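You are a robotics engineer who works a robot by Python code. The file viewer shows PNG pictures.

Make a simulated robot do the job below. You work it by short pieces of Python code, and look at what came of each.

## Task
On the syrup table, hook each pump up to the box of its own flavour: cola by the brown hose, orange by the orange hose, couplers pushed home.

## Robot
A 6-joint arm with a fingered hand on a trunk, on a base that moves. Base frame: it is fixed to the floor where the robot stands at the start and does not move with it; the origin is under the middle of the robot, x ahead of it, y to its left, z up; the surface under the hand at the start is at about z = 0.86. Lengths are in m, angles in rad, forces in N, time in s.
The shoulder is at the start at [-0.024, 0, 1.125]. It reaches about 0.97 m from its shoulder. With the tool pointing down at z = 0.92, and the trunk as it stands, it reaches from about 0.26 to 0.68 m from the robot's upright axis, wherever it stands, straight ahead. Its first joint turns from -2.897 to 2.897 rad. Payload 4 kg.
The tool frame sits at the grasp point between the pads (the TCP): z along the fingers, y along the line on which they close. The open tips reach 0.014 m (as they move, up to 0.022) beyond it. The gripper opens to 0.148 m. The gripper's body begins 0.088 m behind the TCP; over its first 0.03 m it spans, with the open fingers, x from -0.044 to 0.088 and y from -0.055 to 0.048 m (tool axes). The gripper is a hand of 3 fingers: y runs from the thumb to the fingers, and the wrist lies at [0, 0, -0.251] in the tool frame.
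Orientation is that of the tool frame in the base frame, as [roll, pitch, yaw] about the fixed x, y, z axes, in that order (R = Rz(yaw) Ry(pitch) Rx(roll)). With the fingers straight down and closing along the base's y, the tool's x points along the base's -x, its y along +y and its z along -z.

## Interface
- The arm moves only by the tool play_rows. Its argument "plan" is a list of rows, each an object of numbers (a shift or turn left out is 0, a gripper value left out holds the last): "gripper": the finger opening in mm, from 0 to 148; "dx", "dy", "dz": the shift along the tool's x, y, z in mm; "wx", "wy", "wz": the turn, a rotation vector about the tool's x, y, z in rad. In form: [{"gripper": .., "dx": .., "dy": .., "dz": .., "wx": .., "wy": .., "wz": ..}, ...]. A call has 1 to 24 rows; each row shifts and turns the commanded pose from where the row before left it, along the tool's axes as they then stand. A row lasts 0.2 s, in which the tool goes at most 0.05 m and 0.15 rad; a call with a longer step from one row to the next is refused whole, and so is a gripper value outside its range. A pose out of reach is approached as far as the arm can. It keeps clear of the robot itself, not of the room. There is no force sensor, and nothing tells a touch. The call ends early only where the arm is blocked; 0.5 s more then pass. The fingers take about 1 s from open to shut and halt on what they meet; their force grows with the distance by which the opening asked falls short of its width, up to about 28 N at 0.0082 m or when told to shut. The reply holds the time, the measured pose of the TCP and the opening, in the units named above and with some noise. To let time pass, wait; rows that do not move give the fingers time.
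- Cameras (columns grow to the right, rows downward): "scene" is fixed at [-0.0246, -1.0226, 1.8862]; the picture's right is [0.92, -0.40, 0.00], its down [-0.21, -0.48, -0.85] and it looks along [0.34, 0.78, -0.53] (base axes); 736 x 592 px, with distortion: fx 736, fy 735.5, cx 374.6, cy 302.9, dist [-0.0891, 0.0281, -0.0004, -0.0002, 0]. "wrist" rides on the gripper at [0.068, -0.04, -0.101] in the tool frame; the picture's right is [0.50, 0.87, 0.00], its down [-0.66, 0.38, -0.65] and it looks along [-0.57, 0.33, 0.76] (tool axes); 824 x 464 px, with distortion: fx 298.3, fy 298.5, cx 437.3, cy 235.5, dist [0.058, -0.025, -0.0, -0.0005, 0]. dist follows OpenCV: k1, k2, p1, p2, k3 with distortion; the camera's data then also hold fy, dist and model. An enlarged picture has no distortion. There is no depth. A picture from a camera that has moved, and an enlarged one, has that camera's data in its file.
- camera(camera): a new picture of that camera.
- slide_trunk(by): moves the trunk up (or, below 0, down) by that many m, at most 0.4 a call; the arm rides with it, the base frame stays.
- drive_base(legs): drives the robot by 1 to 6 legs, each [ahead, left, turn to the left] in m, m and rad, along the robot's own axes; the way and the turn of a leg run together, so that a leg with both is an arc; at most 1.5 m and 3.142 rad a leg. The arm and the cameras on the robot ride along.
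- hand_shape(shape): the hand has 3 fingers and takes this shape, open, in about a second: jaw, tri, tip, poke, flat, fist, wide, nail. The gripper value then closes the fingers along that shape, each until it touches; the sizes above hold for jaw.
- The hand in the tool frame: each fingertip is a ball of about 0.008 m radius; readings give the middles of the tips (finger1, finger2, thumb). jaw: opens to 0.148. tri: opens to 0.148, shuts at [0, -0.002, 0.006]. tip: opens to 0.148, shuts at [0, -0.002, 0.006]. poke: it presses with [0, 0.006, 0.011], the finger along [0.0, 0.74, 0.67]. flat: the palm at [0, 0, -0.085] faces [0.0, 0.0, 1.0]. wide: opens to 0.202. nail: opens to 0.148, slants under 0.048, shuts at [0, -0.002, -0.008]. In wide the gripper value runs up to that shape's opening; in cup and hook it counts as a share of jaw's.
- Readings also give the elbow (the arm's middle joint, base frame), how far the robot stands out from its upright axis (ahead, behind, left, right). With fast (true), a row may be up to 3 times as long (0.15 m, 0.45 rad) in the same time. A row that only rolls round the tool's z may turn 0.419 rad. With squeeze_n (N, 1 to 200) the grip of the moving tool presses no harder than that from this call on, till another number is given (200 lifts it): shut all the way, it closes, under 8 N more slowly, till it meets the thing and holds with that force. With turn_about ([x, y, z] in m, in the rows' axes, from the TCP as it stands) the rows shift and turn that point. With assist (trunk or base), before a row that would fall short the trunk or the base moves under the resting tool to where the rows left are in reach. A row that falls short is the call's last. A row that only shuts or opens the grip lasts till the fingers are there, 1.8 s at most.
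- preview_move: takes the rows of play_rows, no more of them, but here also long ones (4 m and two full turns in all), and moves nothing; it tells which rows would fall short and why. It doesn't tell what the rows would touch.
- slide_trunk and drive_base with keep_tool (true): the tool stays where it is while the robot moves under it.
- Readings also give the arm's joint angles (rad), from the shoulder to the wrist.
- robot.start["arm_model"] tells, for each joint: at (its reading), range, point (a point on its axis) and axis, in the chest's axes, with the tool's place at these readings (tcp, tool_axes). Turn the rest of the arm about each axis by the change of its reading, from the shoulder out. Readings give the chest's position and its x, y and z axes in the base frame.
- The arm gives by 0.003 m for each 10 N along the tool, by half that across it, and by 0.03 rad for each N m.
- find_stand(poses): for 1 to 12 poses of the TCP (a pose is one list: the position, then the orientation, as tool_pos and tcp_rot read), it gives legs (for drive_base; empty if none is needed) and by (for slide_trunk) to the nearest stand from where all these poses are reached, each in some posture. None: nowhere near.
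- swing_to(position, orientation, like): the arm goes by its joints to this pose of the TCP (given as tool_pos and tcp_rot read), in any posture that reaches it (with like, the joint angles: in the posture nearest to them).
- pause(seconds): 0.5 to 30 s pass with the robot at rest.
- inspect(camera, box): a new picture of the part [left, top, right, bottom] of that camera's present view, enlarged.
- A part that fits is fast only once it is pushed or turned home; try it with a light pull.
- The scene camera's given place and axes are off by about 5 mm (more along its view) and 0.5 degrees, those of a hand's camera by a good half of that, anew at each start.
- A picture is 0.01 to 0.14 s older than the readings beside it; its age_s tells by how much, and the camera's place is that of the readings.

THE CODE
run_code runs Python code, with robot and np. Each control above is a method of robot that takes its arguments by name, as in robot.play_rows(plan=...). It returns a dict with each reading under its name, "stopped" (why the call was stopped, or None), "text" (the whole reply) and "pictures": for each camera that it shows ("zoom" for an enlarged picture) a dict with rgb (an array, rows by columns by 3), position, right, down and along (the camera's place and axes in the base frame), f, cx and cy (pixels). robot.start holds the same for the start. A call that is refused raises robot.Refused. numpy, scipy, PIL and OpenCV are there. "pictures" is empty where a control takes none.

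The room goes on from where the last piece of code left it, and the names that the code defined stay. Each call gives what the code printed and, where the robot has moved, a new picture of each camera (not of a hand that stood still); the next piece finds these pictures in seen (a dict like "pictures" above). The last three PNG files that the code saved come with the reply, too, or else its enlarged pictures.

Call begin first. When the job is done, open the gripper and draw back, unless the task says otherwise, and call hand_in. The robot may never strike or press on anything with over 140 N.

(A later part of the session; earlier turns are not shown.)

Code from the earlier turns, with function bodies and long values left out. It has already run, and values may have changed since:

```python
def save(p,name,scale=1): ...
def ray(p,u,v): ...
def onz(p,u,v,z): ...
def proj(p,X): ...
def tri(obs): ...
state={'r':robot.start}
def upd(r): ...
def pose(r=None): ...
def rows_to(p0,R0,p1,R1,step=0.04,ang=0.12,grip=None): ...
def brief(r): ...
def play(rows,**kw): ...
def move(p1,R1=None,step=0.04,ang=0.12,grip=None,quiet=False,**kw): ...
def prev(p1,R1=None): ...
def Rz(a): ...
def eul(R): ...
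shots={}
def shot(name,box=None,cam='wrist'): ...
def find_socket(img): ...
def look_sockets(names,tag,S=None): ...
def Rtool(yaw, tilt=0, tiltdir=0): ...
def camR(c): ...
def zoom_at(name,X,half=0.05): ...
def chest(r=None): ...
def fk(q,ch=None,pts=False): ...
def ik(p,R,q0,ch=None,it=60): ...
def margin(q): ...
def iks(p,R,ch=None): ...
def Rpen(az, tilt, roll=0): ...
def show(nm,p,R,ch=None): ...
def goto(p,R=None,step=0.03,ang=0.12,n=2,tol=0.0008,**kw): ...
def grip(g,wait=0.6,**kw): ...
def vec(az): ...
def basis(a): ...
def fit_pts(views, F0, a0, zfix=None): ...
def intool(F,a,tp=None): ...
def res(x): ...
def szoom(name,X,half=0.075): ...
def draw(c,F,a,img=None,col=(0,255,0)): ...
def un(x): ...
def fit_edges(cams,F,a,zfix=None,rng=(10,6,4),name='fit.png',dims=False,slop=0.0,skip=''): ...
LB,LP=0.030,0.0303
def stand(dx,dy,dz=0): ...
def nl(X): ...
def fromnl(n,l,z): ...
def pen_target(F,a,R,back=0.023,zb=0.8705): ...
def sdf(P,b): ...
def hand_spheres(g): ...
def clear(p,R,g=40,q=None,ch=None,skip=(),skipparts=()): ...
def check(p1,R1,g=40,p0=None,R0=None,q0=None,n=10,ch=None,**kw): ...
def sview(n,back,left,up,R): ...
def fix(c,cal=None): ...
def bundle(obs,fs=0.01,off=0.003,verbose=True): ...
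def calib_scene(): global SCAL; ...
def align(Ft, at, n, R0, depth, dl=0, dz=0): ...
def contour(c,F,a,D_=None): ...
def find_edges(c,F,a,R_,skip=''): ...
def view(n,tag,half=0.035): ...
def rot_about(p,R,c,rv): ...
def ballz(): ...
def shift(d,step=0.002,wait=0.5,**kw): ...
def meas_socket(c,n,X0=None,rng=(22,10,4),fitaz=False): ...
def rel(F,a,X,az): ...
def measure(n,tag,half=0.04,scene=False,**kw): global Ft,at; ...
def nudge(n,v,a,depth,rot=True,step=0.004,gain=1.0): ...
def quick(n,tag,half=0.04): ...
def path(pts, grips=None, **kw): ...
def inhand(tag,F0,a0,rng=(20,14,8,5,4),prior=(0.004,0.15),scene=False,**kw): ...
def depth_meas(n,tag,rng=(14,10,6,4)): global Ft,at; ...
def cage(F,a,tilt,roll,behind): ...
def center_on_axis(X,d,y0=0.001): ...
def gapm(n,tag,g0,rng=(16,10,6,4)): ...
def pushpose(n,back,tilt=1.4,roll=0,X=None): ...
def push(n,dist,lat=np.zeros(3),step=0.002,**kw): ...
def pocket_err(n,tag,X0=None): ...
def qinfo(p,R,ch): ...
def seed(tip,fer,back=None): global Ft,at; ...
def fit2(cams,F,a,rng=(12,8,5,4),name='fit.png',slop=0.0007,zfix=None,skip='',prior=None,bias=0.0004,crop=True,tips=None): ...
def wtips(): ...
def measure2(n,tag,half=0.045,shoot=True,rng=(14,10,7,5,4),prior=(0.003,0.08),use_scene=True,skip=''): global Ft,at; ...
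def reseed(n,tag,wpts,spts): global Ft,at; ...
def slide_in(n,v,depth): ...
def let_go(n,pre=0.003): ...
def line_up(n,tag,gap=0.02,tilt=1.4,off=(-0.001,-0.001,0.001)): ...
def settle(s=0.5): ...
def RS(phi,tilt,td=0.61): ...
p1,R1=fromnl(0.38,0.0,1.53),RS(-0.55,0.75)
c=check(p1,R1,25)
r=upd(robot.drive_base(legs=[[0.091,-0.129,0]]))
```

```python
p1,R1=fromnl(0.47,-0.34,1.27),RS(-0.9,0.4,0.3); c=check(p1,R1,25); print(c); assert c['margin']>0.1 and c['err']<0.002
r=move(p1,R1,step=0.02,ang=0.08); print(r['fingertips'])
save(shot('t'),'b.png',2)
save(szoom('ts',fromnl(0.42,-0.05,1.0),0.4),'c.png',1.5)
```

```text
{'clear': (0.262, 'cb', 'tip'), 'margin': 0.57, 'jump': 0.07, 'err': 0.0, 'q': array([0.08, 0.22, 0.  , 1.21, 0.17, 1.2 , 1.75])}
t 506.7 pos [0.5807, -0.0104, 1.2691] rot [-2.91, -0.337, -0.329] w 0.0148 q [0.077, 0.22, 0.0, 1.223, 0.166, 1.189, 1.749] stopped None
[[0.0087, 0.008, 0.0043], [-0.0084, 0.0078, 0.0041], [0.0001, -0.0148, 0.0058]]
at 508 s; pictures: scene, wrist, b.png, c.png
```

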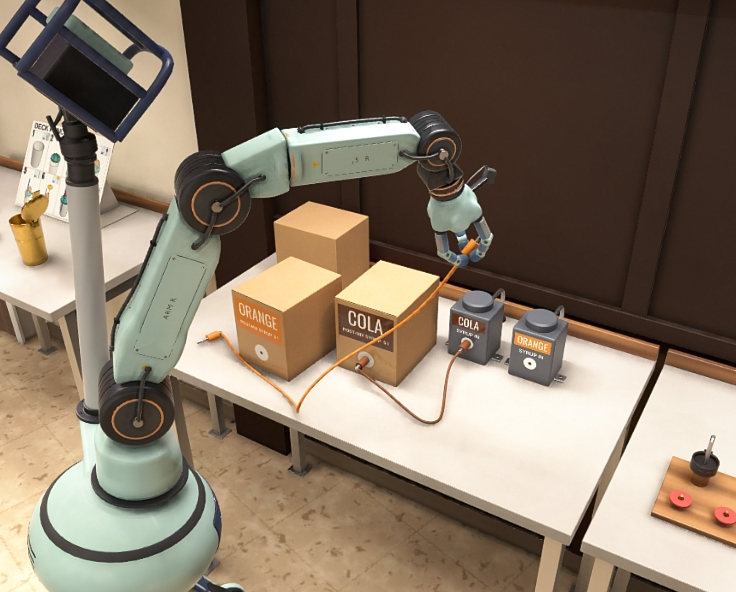

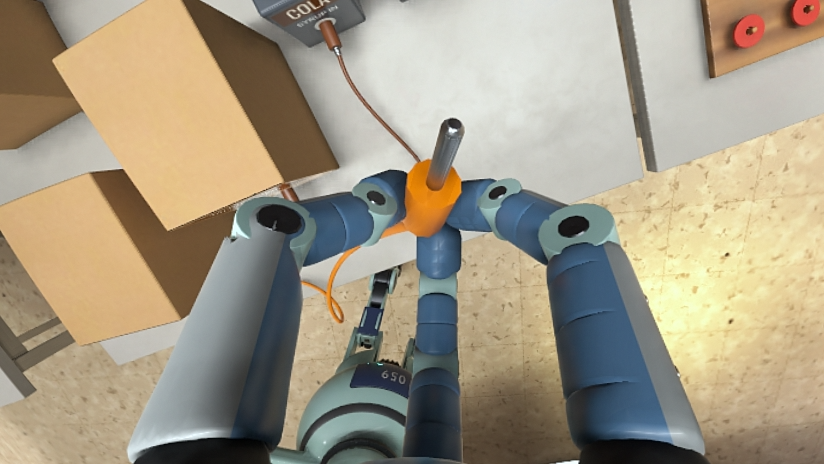

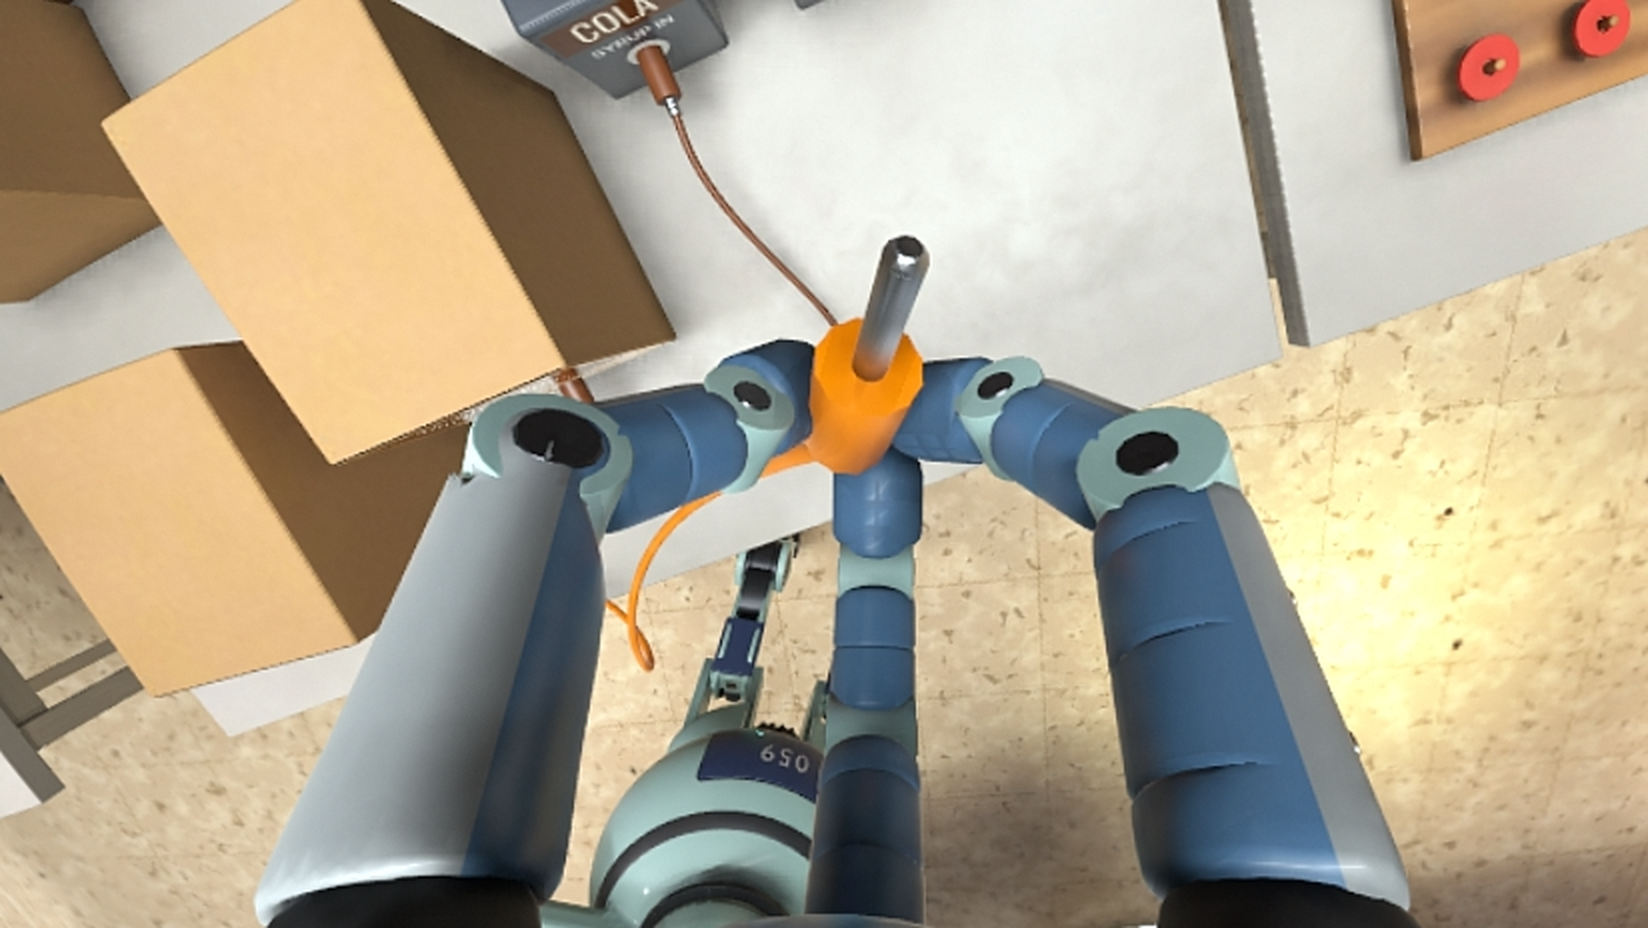

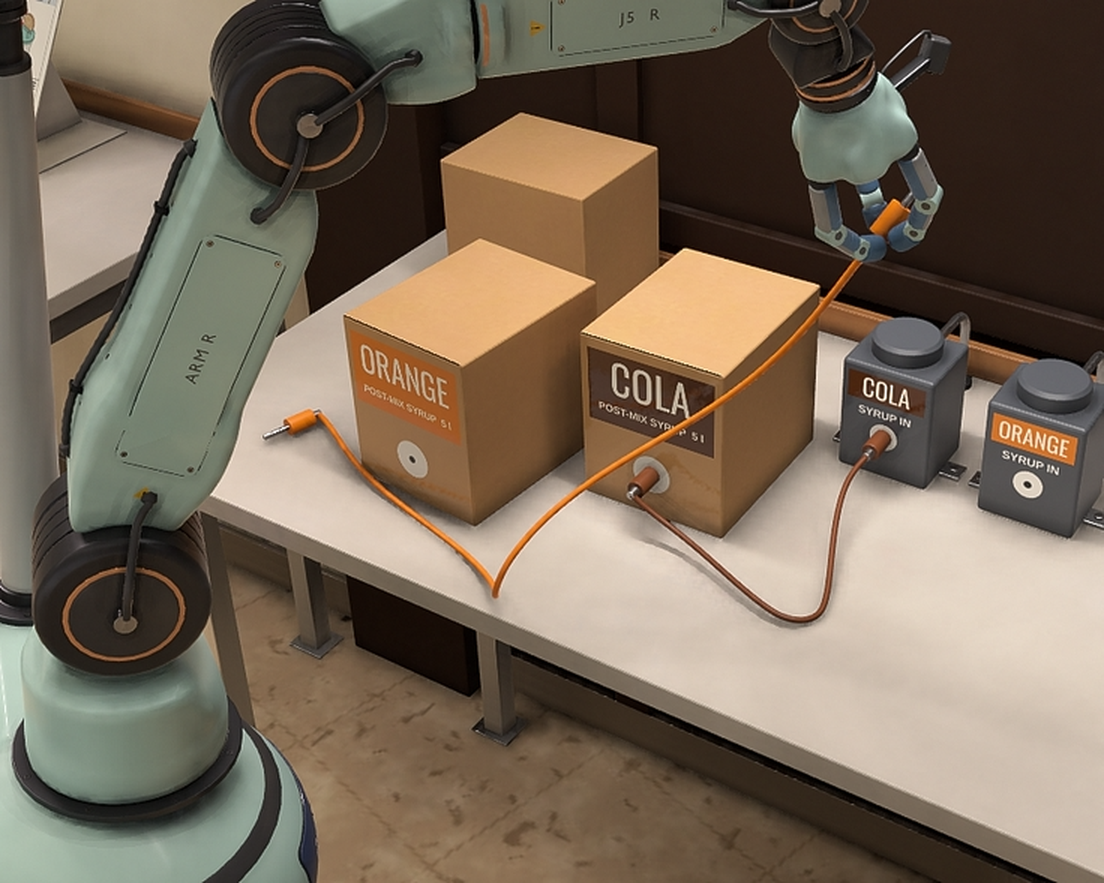

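```python
p,R=pose()
at=np.array([0.82,-0.3,-0.48]); at/=np.linalg.norm(at); Ft=np.array([0.019,-0.012,-0.017])
W=fix(shots['t']); print(proj(W,[p+R@Ft,p+R@(Ft+at*LP)]))
F,a,Ft,at=inhand('ih',p+R@Ft,R@at,scene=True,prior=(0.006,0.3))
```

```text
[[433.56999467 201.90231545]
 [451.02481462 147.37788025]]
Traceback (most recent call last):
  File "code127", line 4, in <module>
    F,a,Ft,at=inhand('ih',p+R@Ft,R@at,scene=True,prior=(0.006,0.3))
              ~~~~~~^^^^^^^^^^^^^^^^^^^^^^^^^^^^^^^^^^^^^^^^^^^^^^^
  File "code65", line 8, in inhand
    F,a=fit2(cams,F0,a0,rng=rng,prior=prior,**kw); Ft,at=intool(F,a)
        ~~~~^^^^^^^^^^^^^^^^^^^^^^^^^^^^^^^^^^^^^
  File "code88", line 23, in fit2
    s=least_squares(res,x,x_scale=[.001]*3+[.02]*2+[.001]*(9*n),max_nfev=10); x=s.x
  File "code88", line 13, in res
    b=x[8+9*i:14+9*i][[KI[ct[j][2]] for j in keep]]*ppm
                       ~~^^^^^^^^^^
KeyError: 'x'
at 508 s; pictures: 868_zoom.png, 869_zoom.png
```

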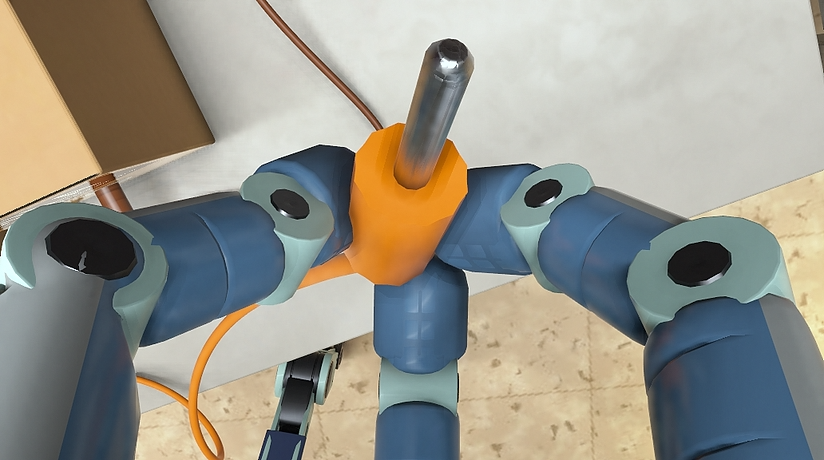

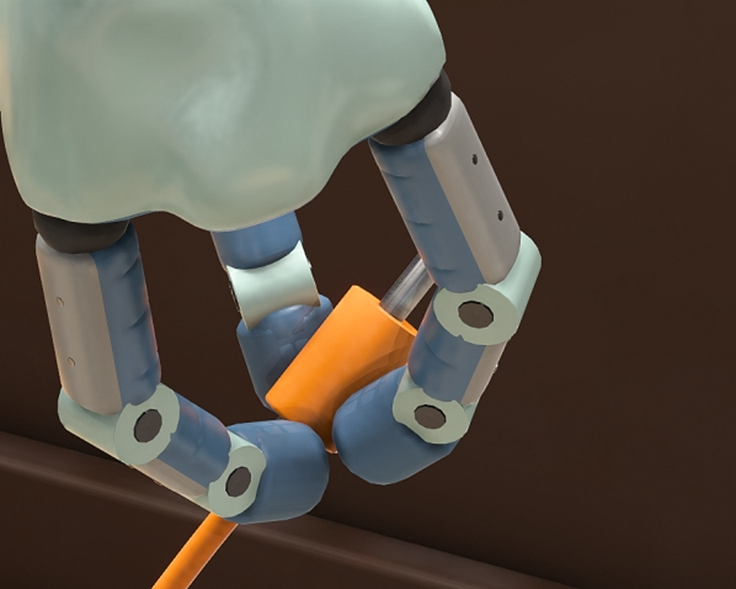

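```python
at=np.array([0.86,-0.36,-0.36]); at/=np.linalg.norm(at); Ft=np.array([0.021,-0.013,-0.012])
p1,R1=fromnl(0.51,-0.31,1.06),RS(-0.9,0.0); c=check(p1,R1,25); print(c); assert c['margin']>0.1 and c['err']<0.002 and c['clear'][0]>0.03
r=move(p1,R1,step=0.02,ang=0.08); print(r['fingertips'])
save(szoom('ts',fromnl(0.42,-0.05,1.0),0.4),'a.png')
r=upd(robot.drive_base(legs=[[0.069,-0.098,0]])); brief(r); print(r['robot x, y, heading'],r['fingertips'],nl(pose()[0]))
save(shot('t'),'b.png',2)
save(szoom('ts',fromnl(0.42,-0.05,0.95),0.4),'c.png',1.5)
```

```text
{'clear': (0.113, 'cb', 'knuckle'), 'margin': 0.74, 'jump': 0.05, 'err': 0.0, 'q': array([-0.07,  0.6 ,  0.  ,  1.14, -0.01,  1.27,  1.93])}
t 510.2 pos [0.595, 0.0381, 1.0608] rot [-3.14, 0.009, -0.289] w 0.0148 q [-0.07, 0.6, 0.0, 1.14, -0.005, 1.274, 1.927] stopped None
[[0.0087, 0.008, 0.0043], [-0.0084, 0.0078, 0.0041], [0.0001, -0.0148, 0.0058]]
t 512.1 pos [0.6611, -0.0605, 1.0618] rot [-3.139, 0.006, -0.292] w 0.0149 q [-0.07, 0.599, 0.0, 1.141, -0.005, 1.274, 1.927] stopped None
[0.0693, -0.1, -0.004] [[0.0087, 0.008, 0.0043], [-0.0084, 0.0078, 0.0041], [0.0001, -0.0148, 0.0058]] [ 0.507 -0.428  1.062]
at 512 s; pictures: scene, wrist, a.png, b.png, c.png
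```

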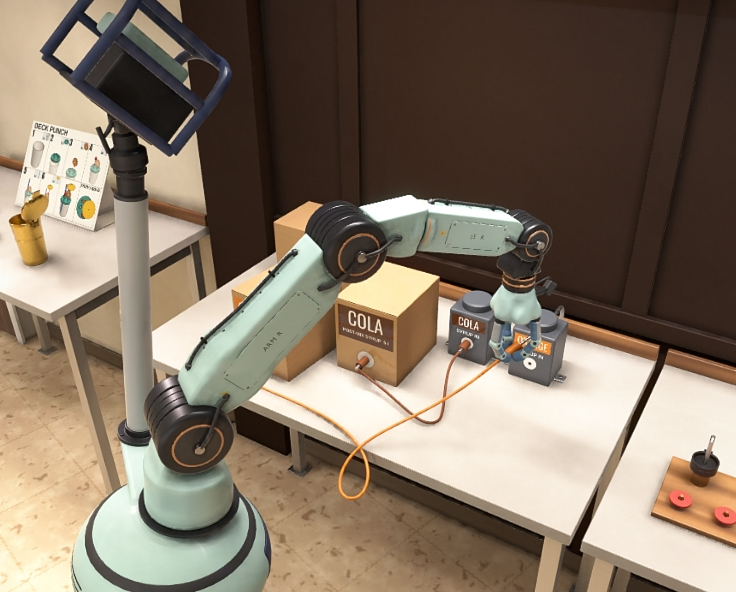

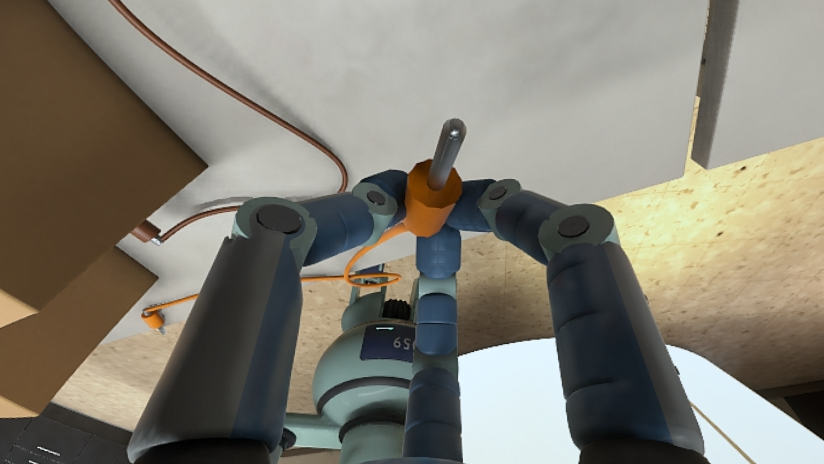

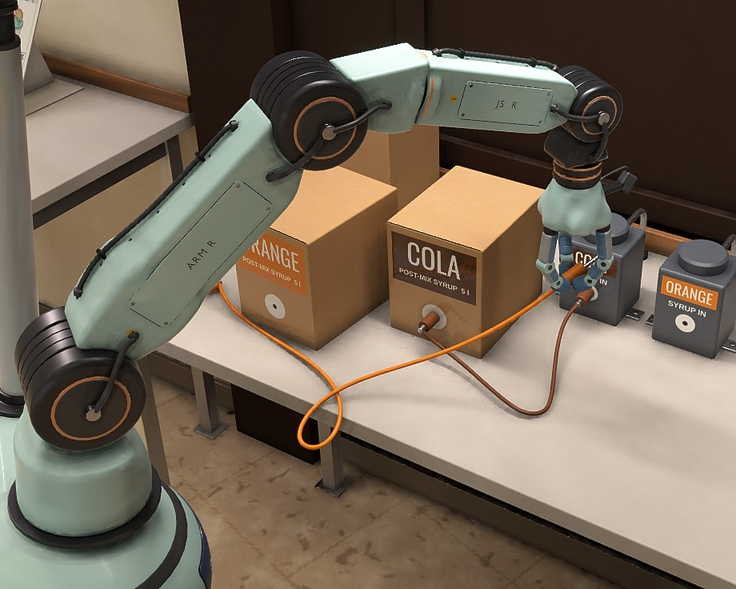

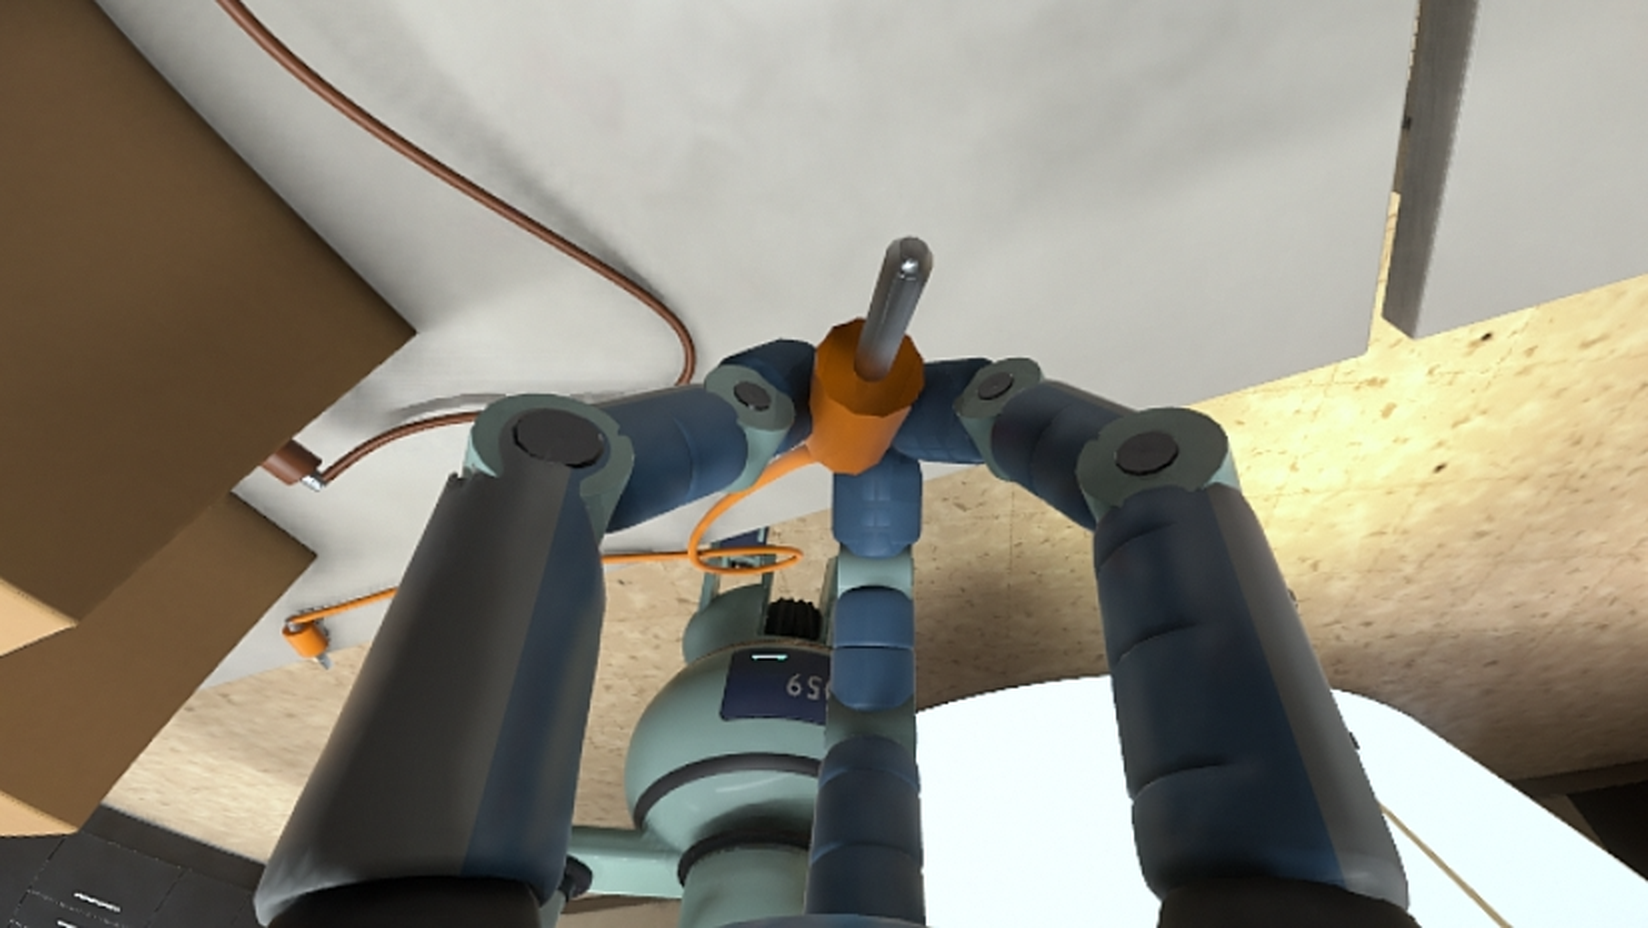

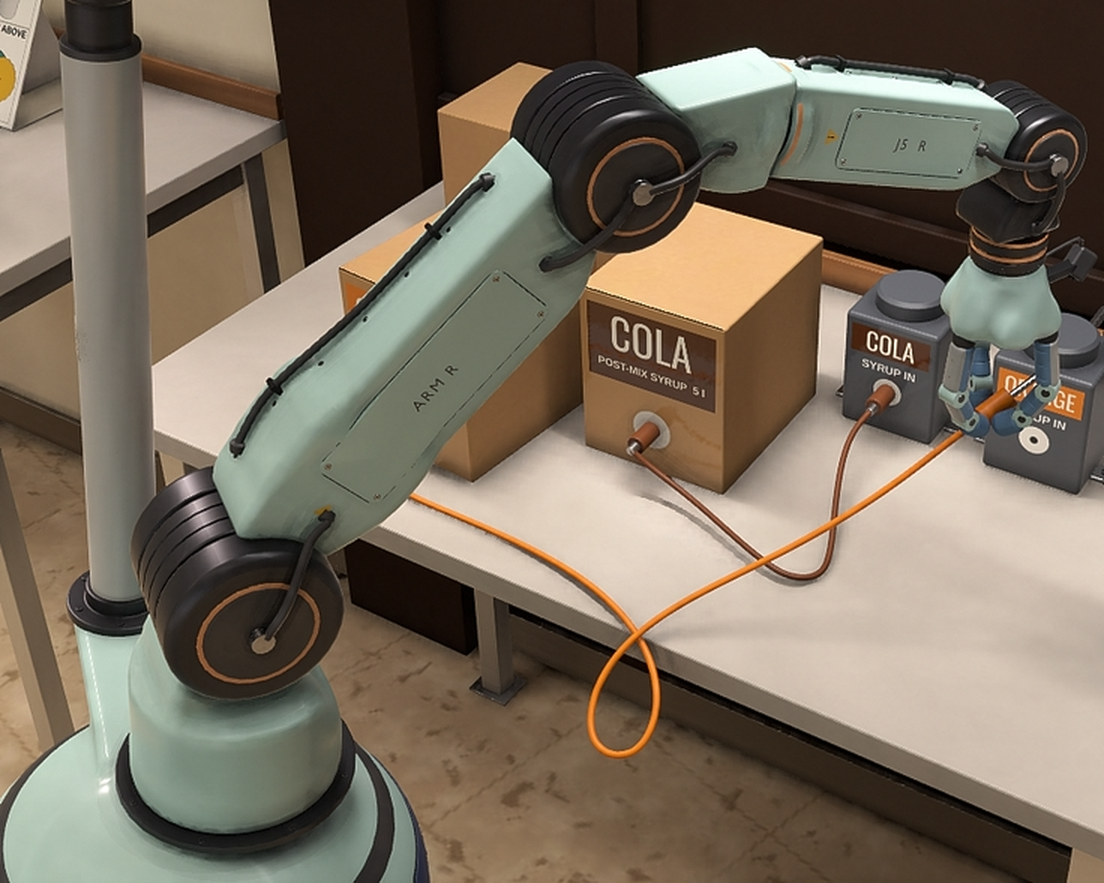

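```python
W=fix(shots['t']); S=fix(shots['ts'])
for nm,uv in dict(Bfer=(144,312),Bbody=(153,320),Btip=(163,333),h=(197,297),h2=(302,280),edge=(100,345),edge2=(360,270)).items():
    print(nm,nl(onz(W,uv[0],uv[1],0.868)))
for uv in [(412,497),(520,545),(600,595)]: print(nl(onz(S,uv[0]/1.5,uv[1]/1.5,0.864)))
def tri2(W,w,S,s):
    o1,d1=W['position'],onz(W,*w,0.0)-W['position']; o2,d2=S['position'],onz(S,*s,0.0)-S['position']
    d1/=np.linalg.norm(d1); d2/=np.linalg.norm(d2); t=np.linalg.lstsq(np.stack([d1,-d2],1),o2-o1,rcond=None)[0]
    a,b=o1+d1*t[0],o2+d2*t[1]; return nl((a+b)/2),round(float(np.linalg.norm(a-b)),3)
print(tri2(W,(401,277),S,(622/1.5,752/1.5)))
print(tri2(W,(346,275),S,(700/1.5,595/1.5)))
z=shot('z',[100,240,420,420]); save(z,'a.png',1.5)
```

```text
Bfer [0.364 0.134 0.868]
Bbody [0.343 0.141 0.868]
Btip [0.308 0.162 0.868]
h [0.362 0.024 0.868]
h2 [ 0.336 -0.147  0.868]
edge [0.321 0.304 0.868]
edge2 [ 0.324 -0.237  0.868]
[0.361 0.083 0.864]
[ 0.358 -0.048  0.864]
[ 0.34  -0.149  0.864]
(array([ 0.232, -0.246,  0.813]), 0.009)
(array([ 0.352, -0.244,  0.901]), 0.006)
at 512 s; pictures: a.png
```

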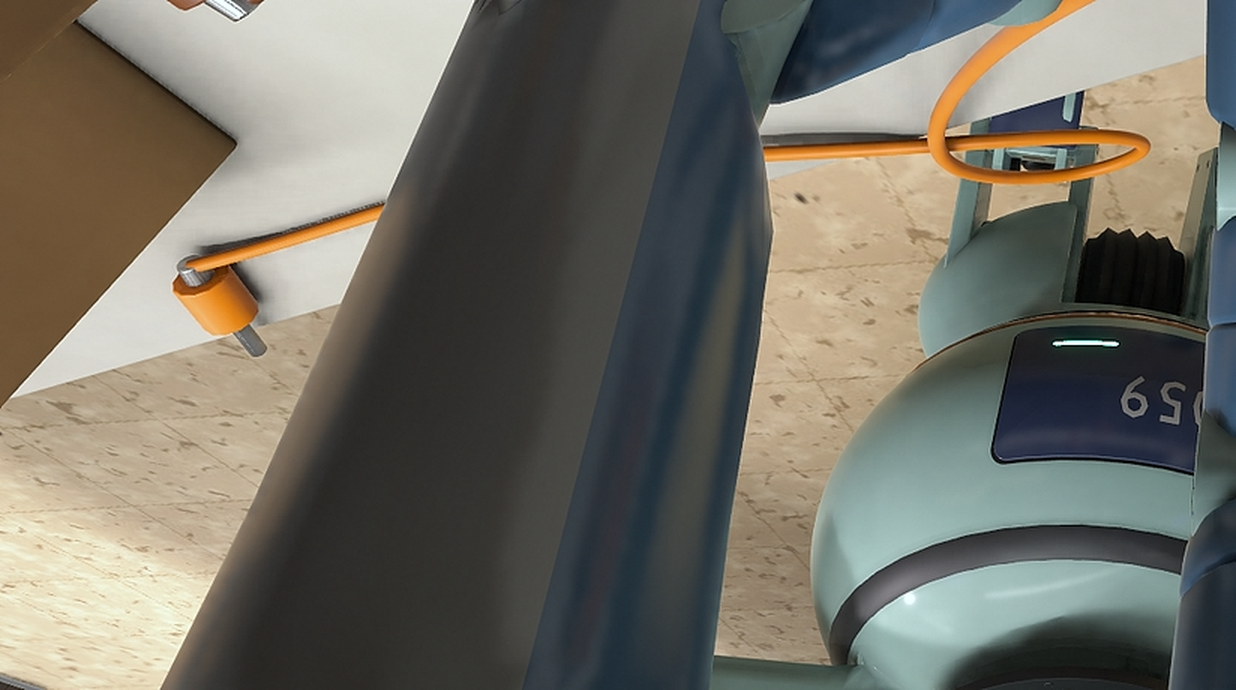

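```python
p1,R1=fromnl(0.585,-0.43,1.06),RS(-0.9,0.05,0.1); c=check(p1,R1,25); print(c); assert c['margin']>0.1 and c['err']<0.002 and c['clear'][0]>0.03
r=move(p1,R1,step=0.015,ang=0.08); print(r['fingertips'])
save(szoom('ts',fromnl(0.42,-0.2,0.92),0.3),'a.png')
r=upd(robot.drive_base(legs=[[0.057,-0.082,0]])); brief(r); print(r['robot x, y, heading'],r['fingertips'],nl(pose()[0]))
save(shot('t'),'b.png',2)
save(szoom('ts',fromnl(0.42,-0.25,0.92),0.33),'c.png',1.5)
```

```text
{'clear': (0.096, 'op', 'dist'), 'margin': 0.61, 'jump': 0.05, 'err': 0.0, 'q': array([-0.13,  0.81,  0.  ,  0.76, -0.02,  1.4 ,  1.99])}
t 513.8 pos [0.7266, -0.0176, 1.0593] rot [-3.121, -0.049, -0.294] w 0.0149 q [-0.131, 0.81, 0.0, 0.756, -0.019, 1.393, 1.99] stopped None
[[0.0087, 0.008, 0.0043], [-0.0084, 0.0078, 0.0041], [0.0001, -0.0148, 0.0058]]
t 515.7 pos [0.7841, -0.0985, 1.0589] rot [-3.121, -0.049, -0.294] w 0.0149 q [-0.131, 0.81, 0.0, 0.754, -0.019, 1.393, 1.99] stopped None
[0.1246, -0.1808, -0.002] [[0.0088, 0.0079, 0.0023], [-0.0084, 0.0078, 0.0041], [0.0001, -0.0148, 0.0058]] [ 0.586 -0.53   1.059]
at 516 s; pictures: scene, wrist, a.png, b.png, c.png
```

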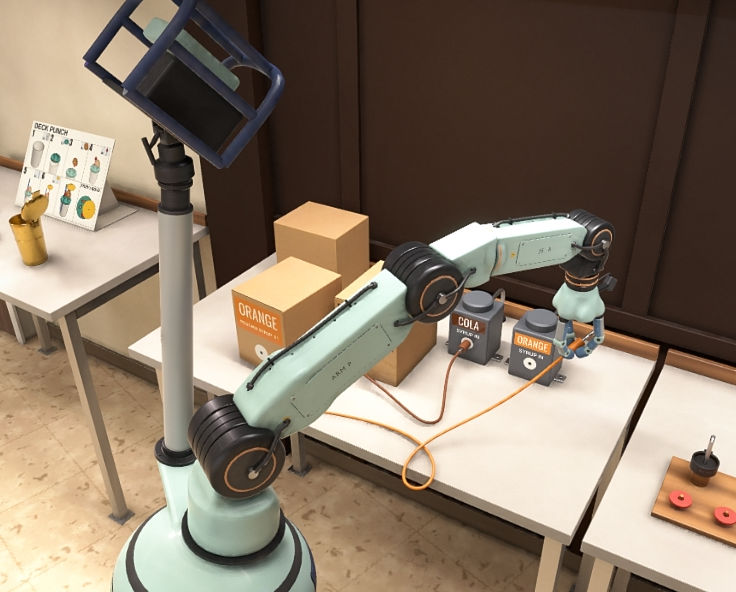

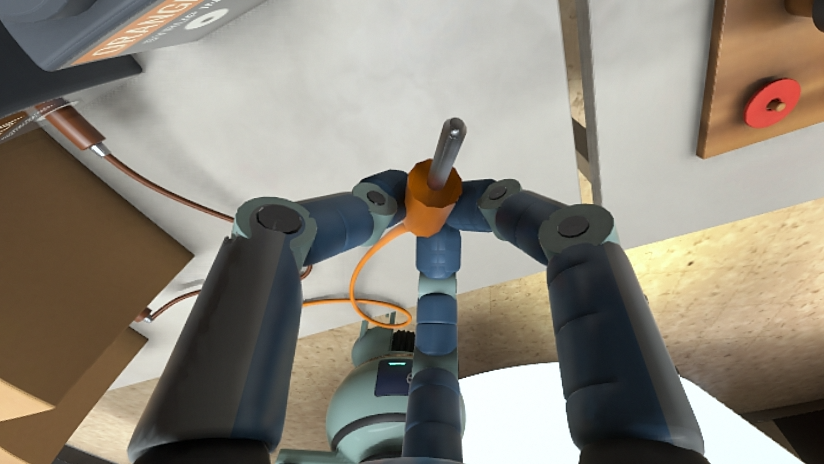

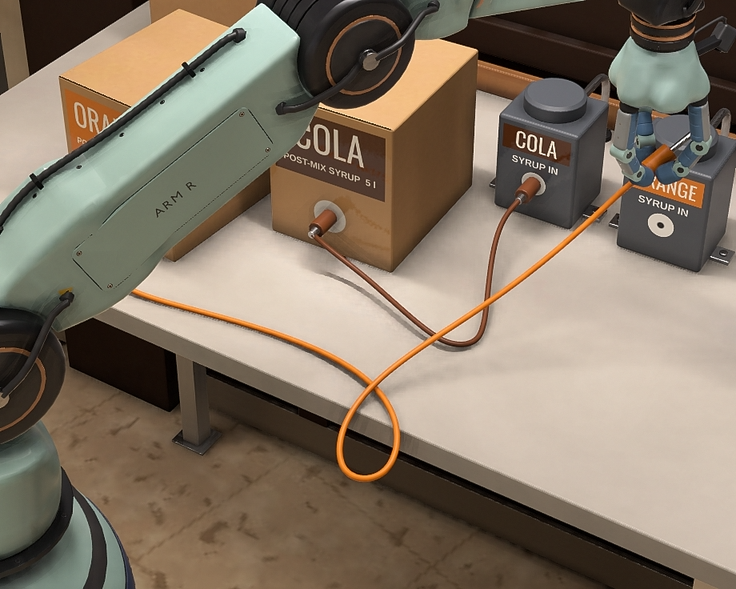

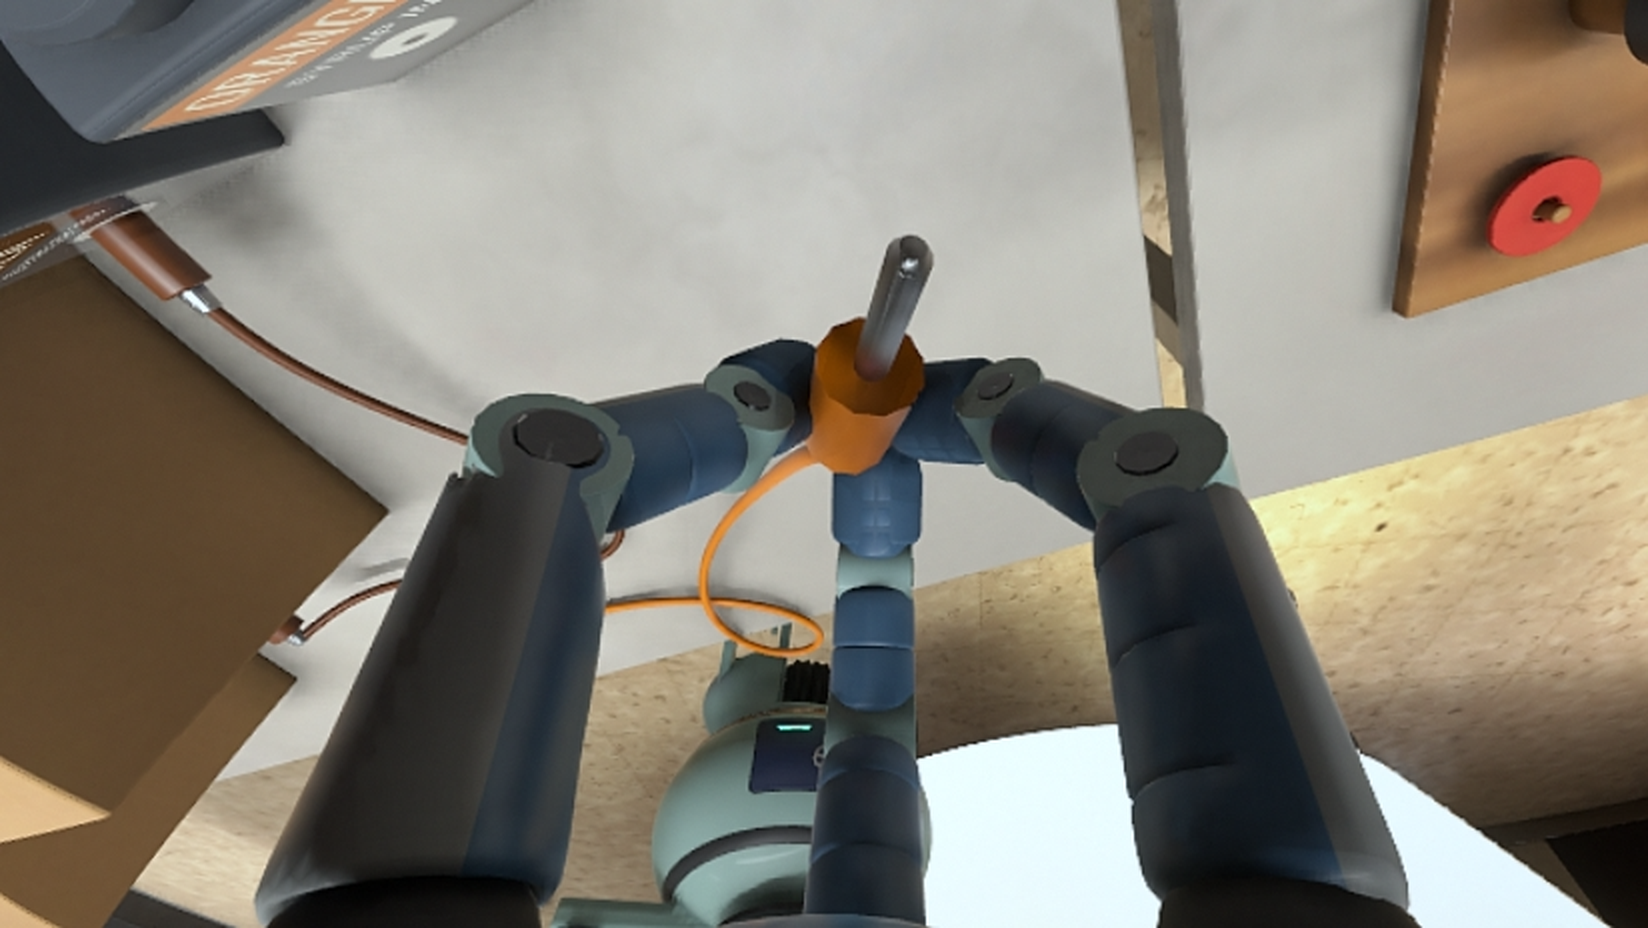

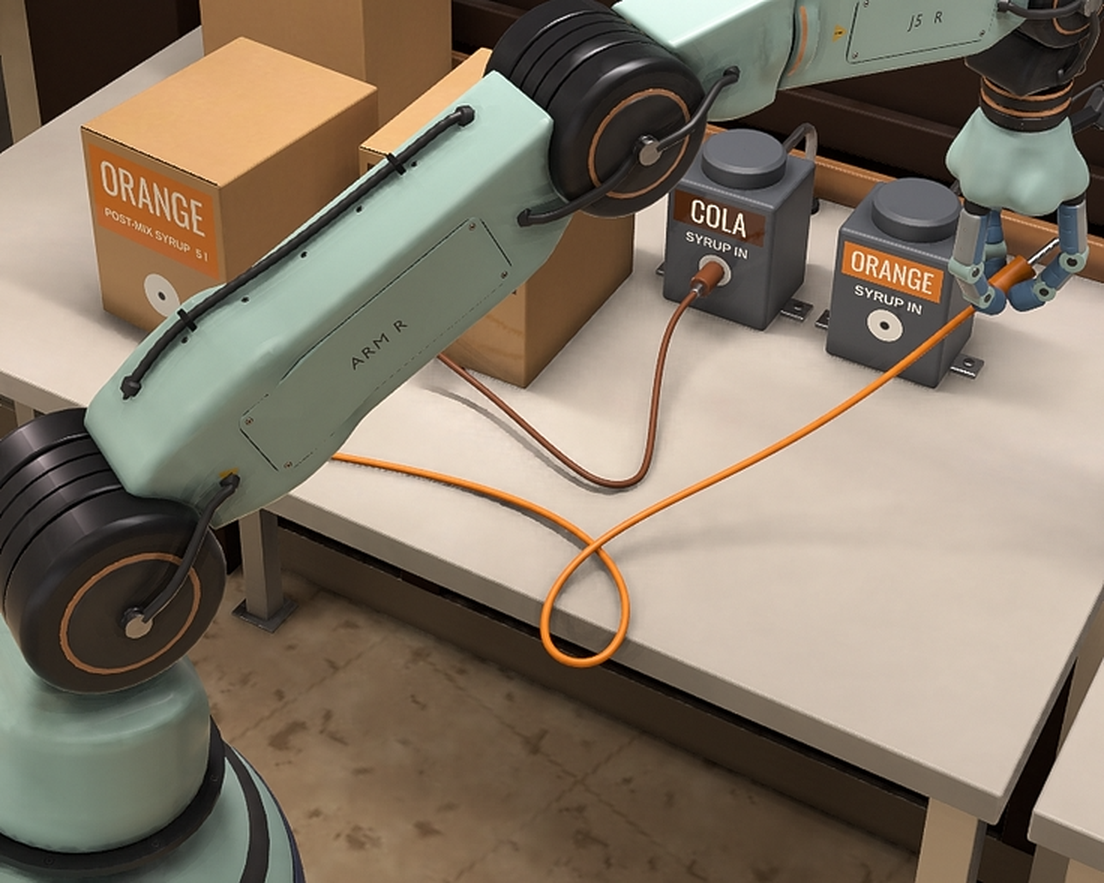

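```python
r=upd(robot.drive_base(legs=[[0.075,-0.107,0]],keep_tool=True)); brief(r); print(r['robot x, y, heading'],r['fingertips'],nl(pose()[0]))
p1,R1=fromnl(0.605,-0.555,0.93),RS(-0.85,0.0); c=check(p1,R1,25); print(c); assert c['margin']>0.1 and c['err']<0.002 and c['clear'][0]>0.03
r=move(p1,R1,step=0.015,ang=0.08); print(r['fingertips'])
save(shot('t'),'b.png',2)
save(szoom('ts',fromnl(0.42,-0.25,0.92),0.33),'c.png',1.5)
```

```text
t 519.1 pos [0.7812, -0.0956, 1.0601] rot [-3.122, -0.05, -0.291] w 0.0149 q [-0.326, 0.616, 0.0, 1.129, -0.058, 1.22, 2.199] stopped None
[0.197, -0.2843, -0.007] [[0.0088, 0.0079, 0.0023], [-0.0084, 0.0078, 0.0041], [0.0001, -0.0148, 0.0058]] [ 0.586 -0.526  1.06 ]
{'clear': (0.057, 'table', 'tip'), 'margin': 0.8, 'jump': 0.03, 'err': 0.0, 'q': array([-0.28,  0.87,  0.  ,  1.03, -0.04,  1.12,  2.1 ])}
t 521.2 pos [0.8144, -0.1071, 0.9282] rot [-3.138, -0.002, -0.243] w 0.0149 q [-0.279, 0.871, 0.0, 1.026, -0.038, 1.115, 2.103] stopped None
[[0.0089, 0.0083, 0.0034], [-0.0084, 0.0078, 0.0041], [0.0001, -0.0148, 0.0058]]
at 522 s; pictures: scene, wrist, b.png, c.png
```

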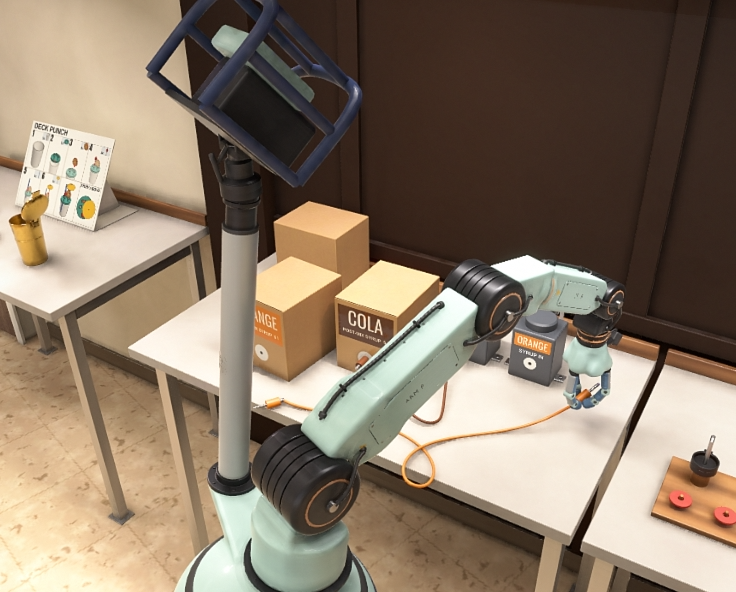

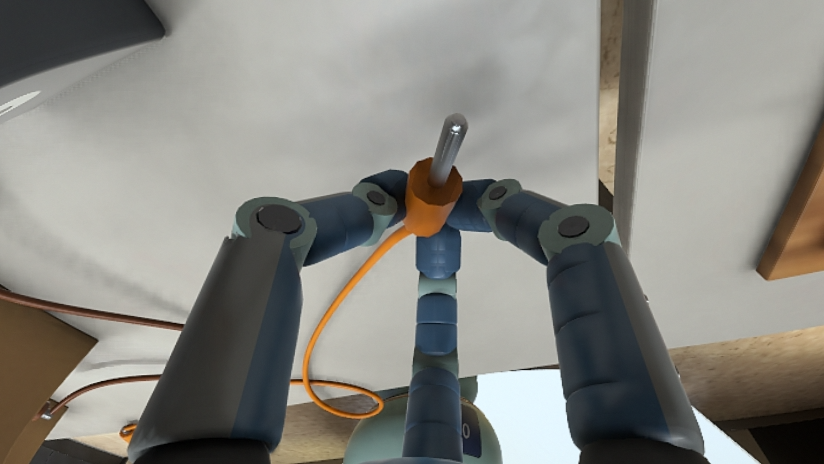

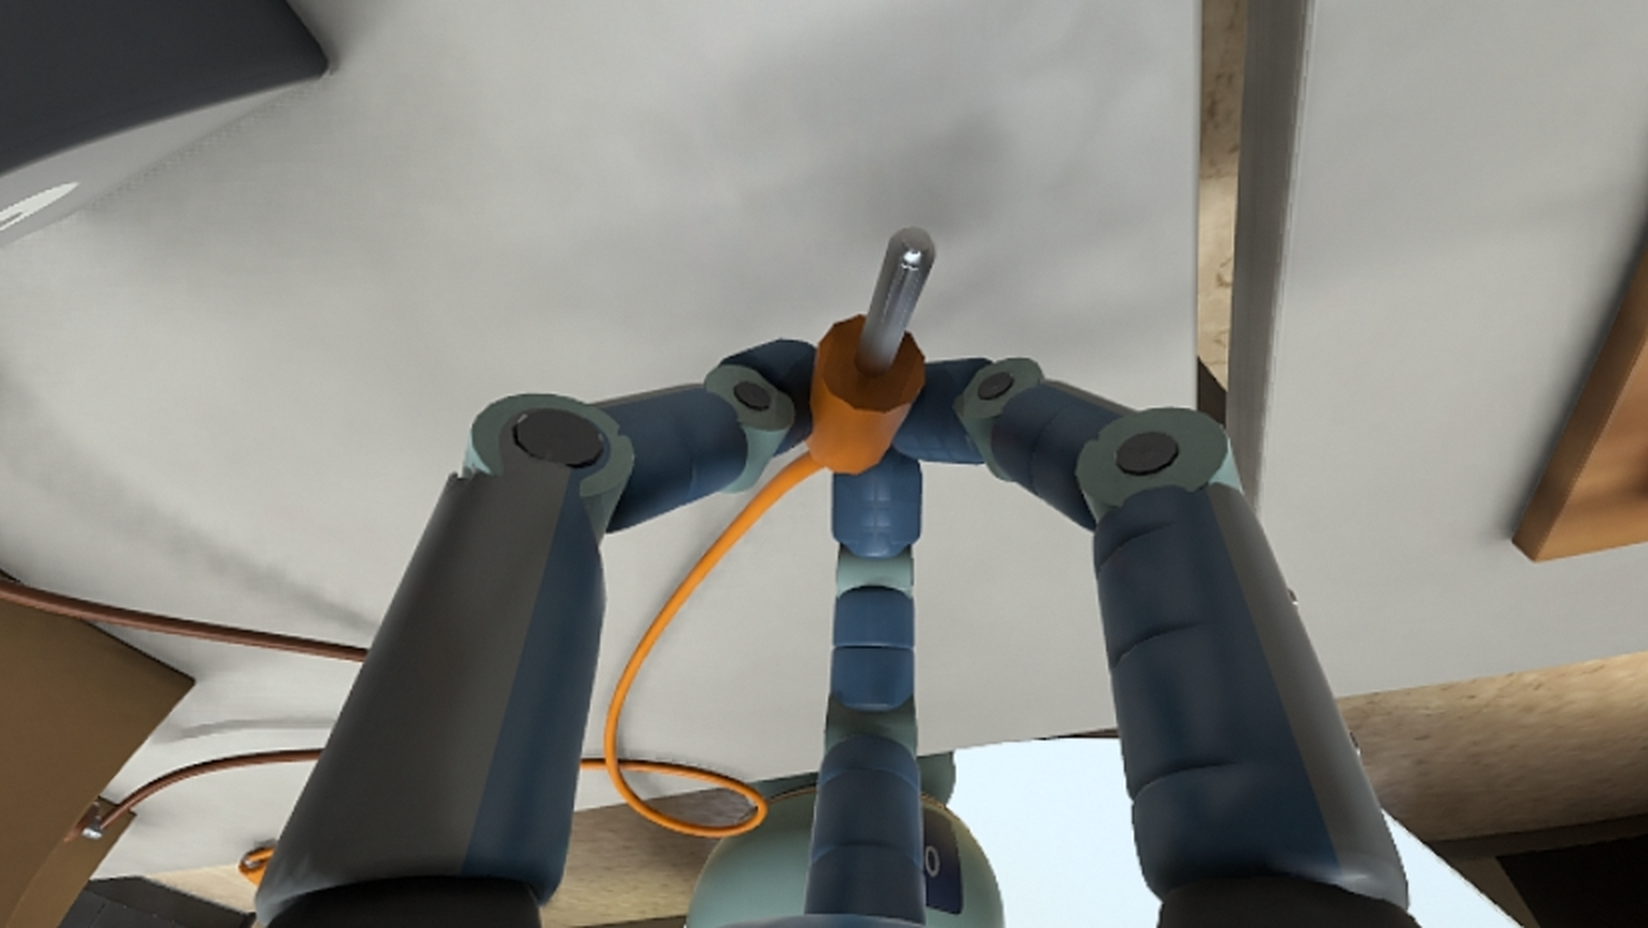

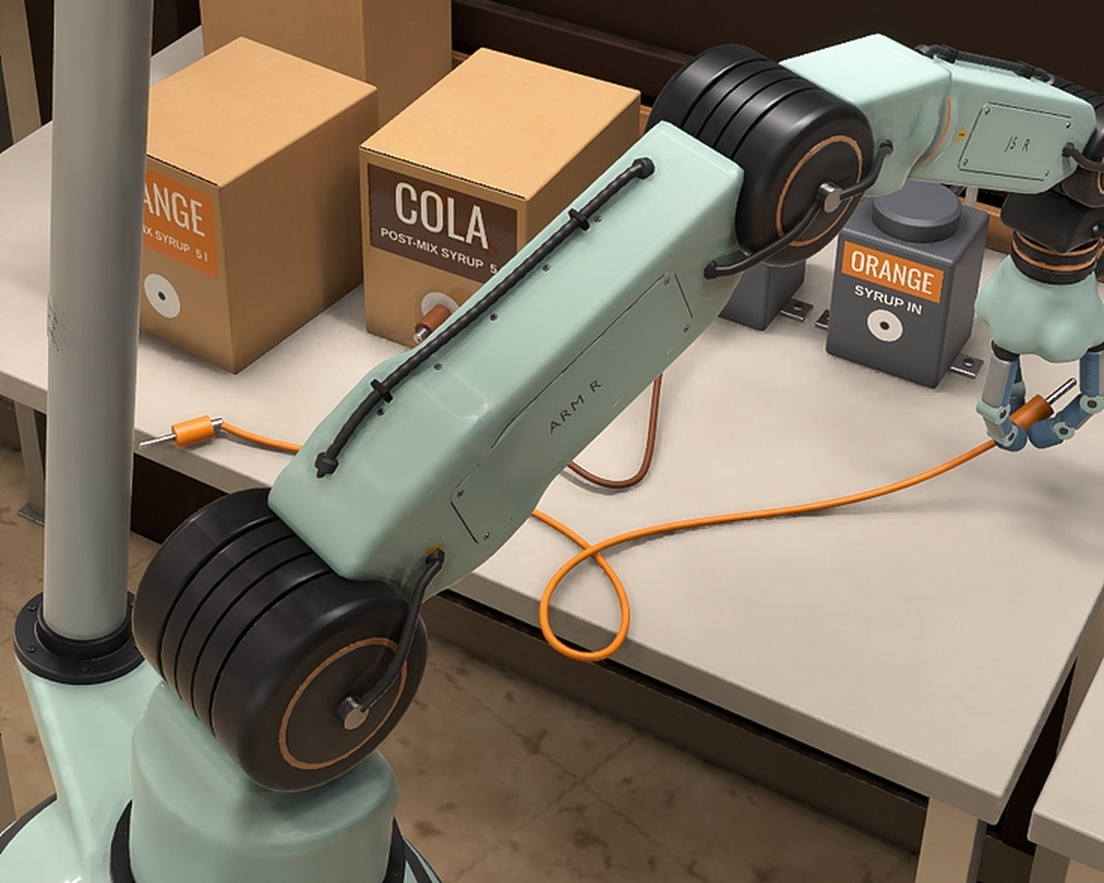

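```python
R1=RS(-0.8,-0.18,0.61-0.45); p1=fromnl(0.605,-0.55,0.8765)
print(np.round(p1[2]+(np.array(state['r']['fingertips'])@R1.T)[:,2],4), np.round(R1@at,2), p1[2]+(R1@Ft)[2])
c=check(p1,R1,25,skip=('table',)); print(c); assert c['margin']>0.1 and c['err']<0.002
r=move(p1+[0,0,0.012],R1,step=0.01,ang=0.05)
r=move(p1,R1,step=0.004); print(ballz())
save(szoom('ts',p1,0.07),'a.png')
r=play([dict(gripper=g) for g in (16,19,22,25,28,31,34,38,42)]); r=settle(); print(r['gripper_width'])
save(szoom('ts',p1,0.07),'b.png')
```

```text
[0.8722 0.8744 0.8699] [0.96 0.2  0.19] 0.8839763838694438
{'clear': (0.074, 'op', 'knuckle'), 'margin': 0.61, 'jump': 0.05, 'err': 0.0, 'q': array([-0.28,  1.12,  0.  ,  0.68, -0.02,  1.39,  2.04])}
t 523.3 pos [0.8117, -0.1054, 0.89] rot [3.078, 0.172, -0.191] w 0.0153 q [-0.276, 1.108, 0.0, 0.667, -0.016, 1.419, 2.033] stopped None
t 524.3 pos [0.8092, -0.1054, 0.876] rot [3.082, 0.17, -0.195] w 0.0153 q [-0.276, 1.119, 0.0, 0.682, -0.016, 1.393, 2.035] stopped None
[0.8716 0.8756 0.8694]
0.0437
at 527 s; pictures: scene, wrist, a.png, b.png
```

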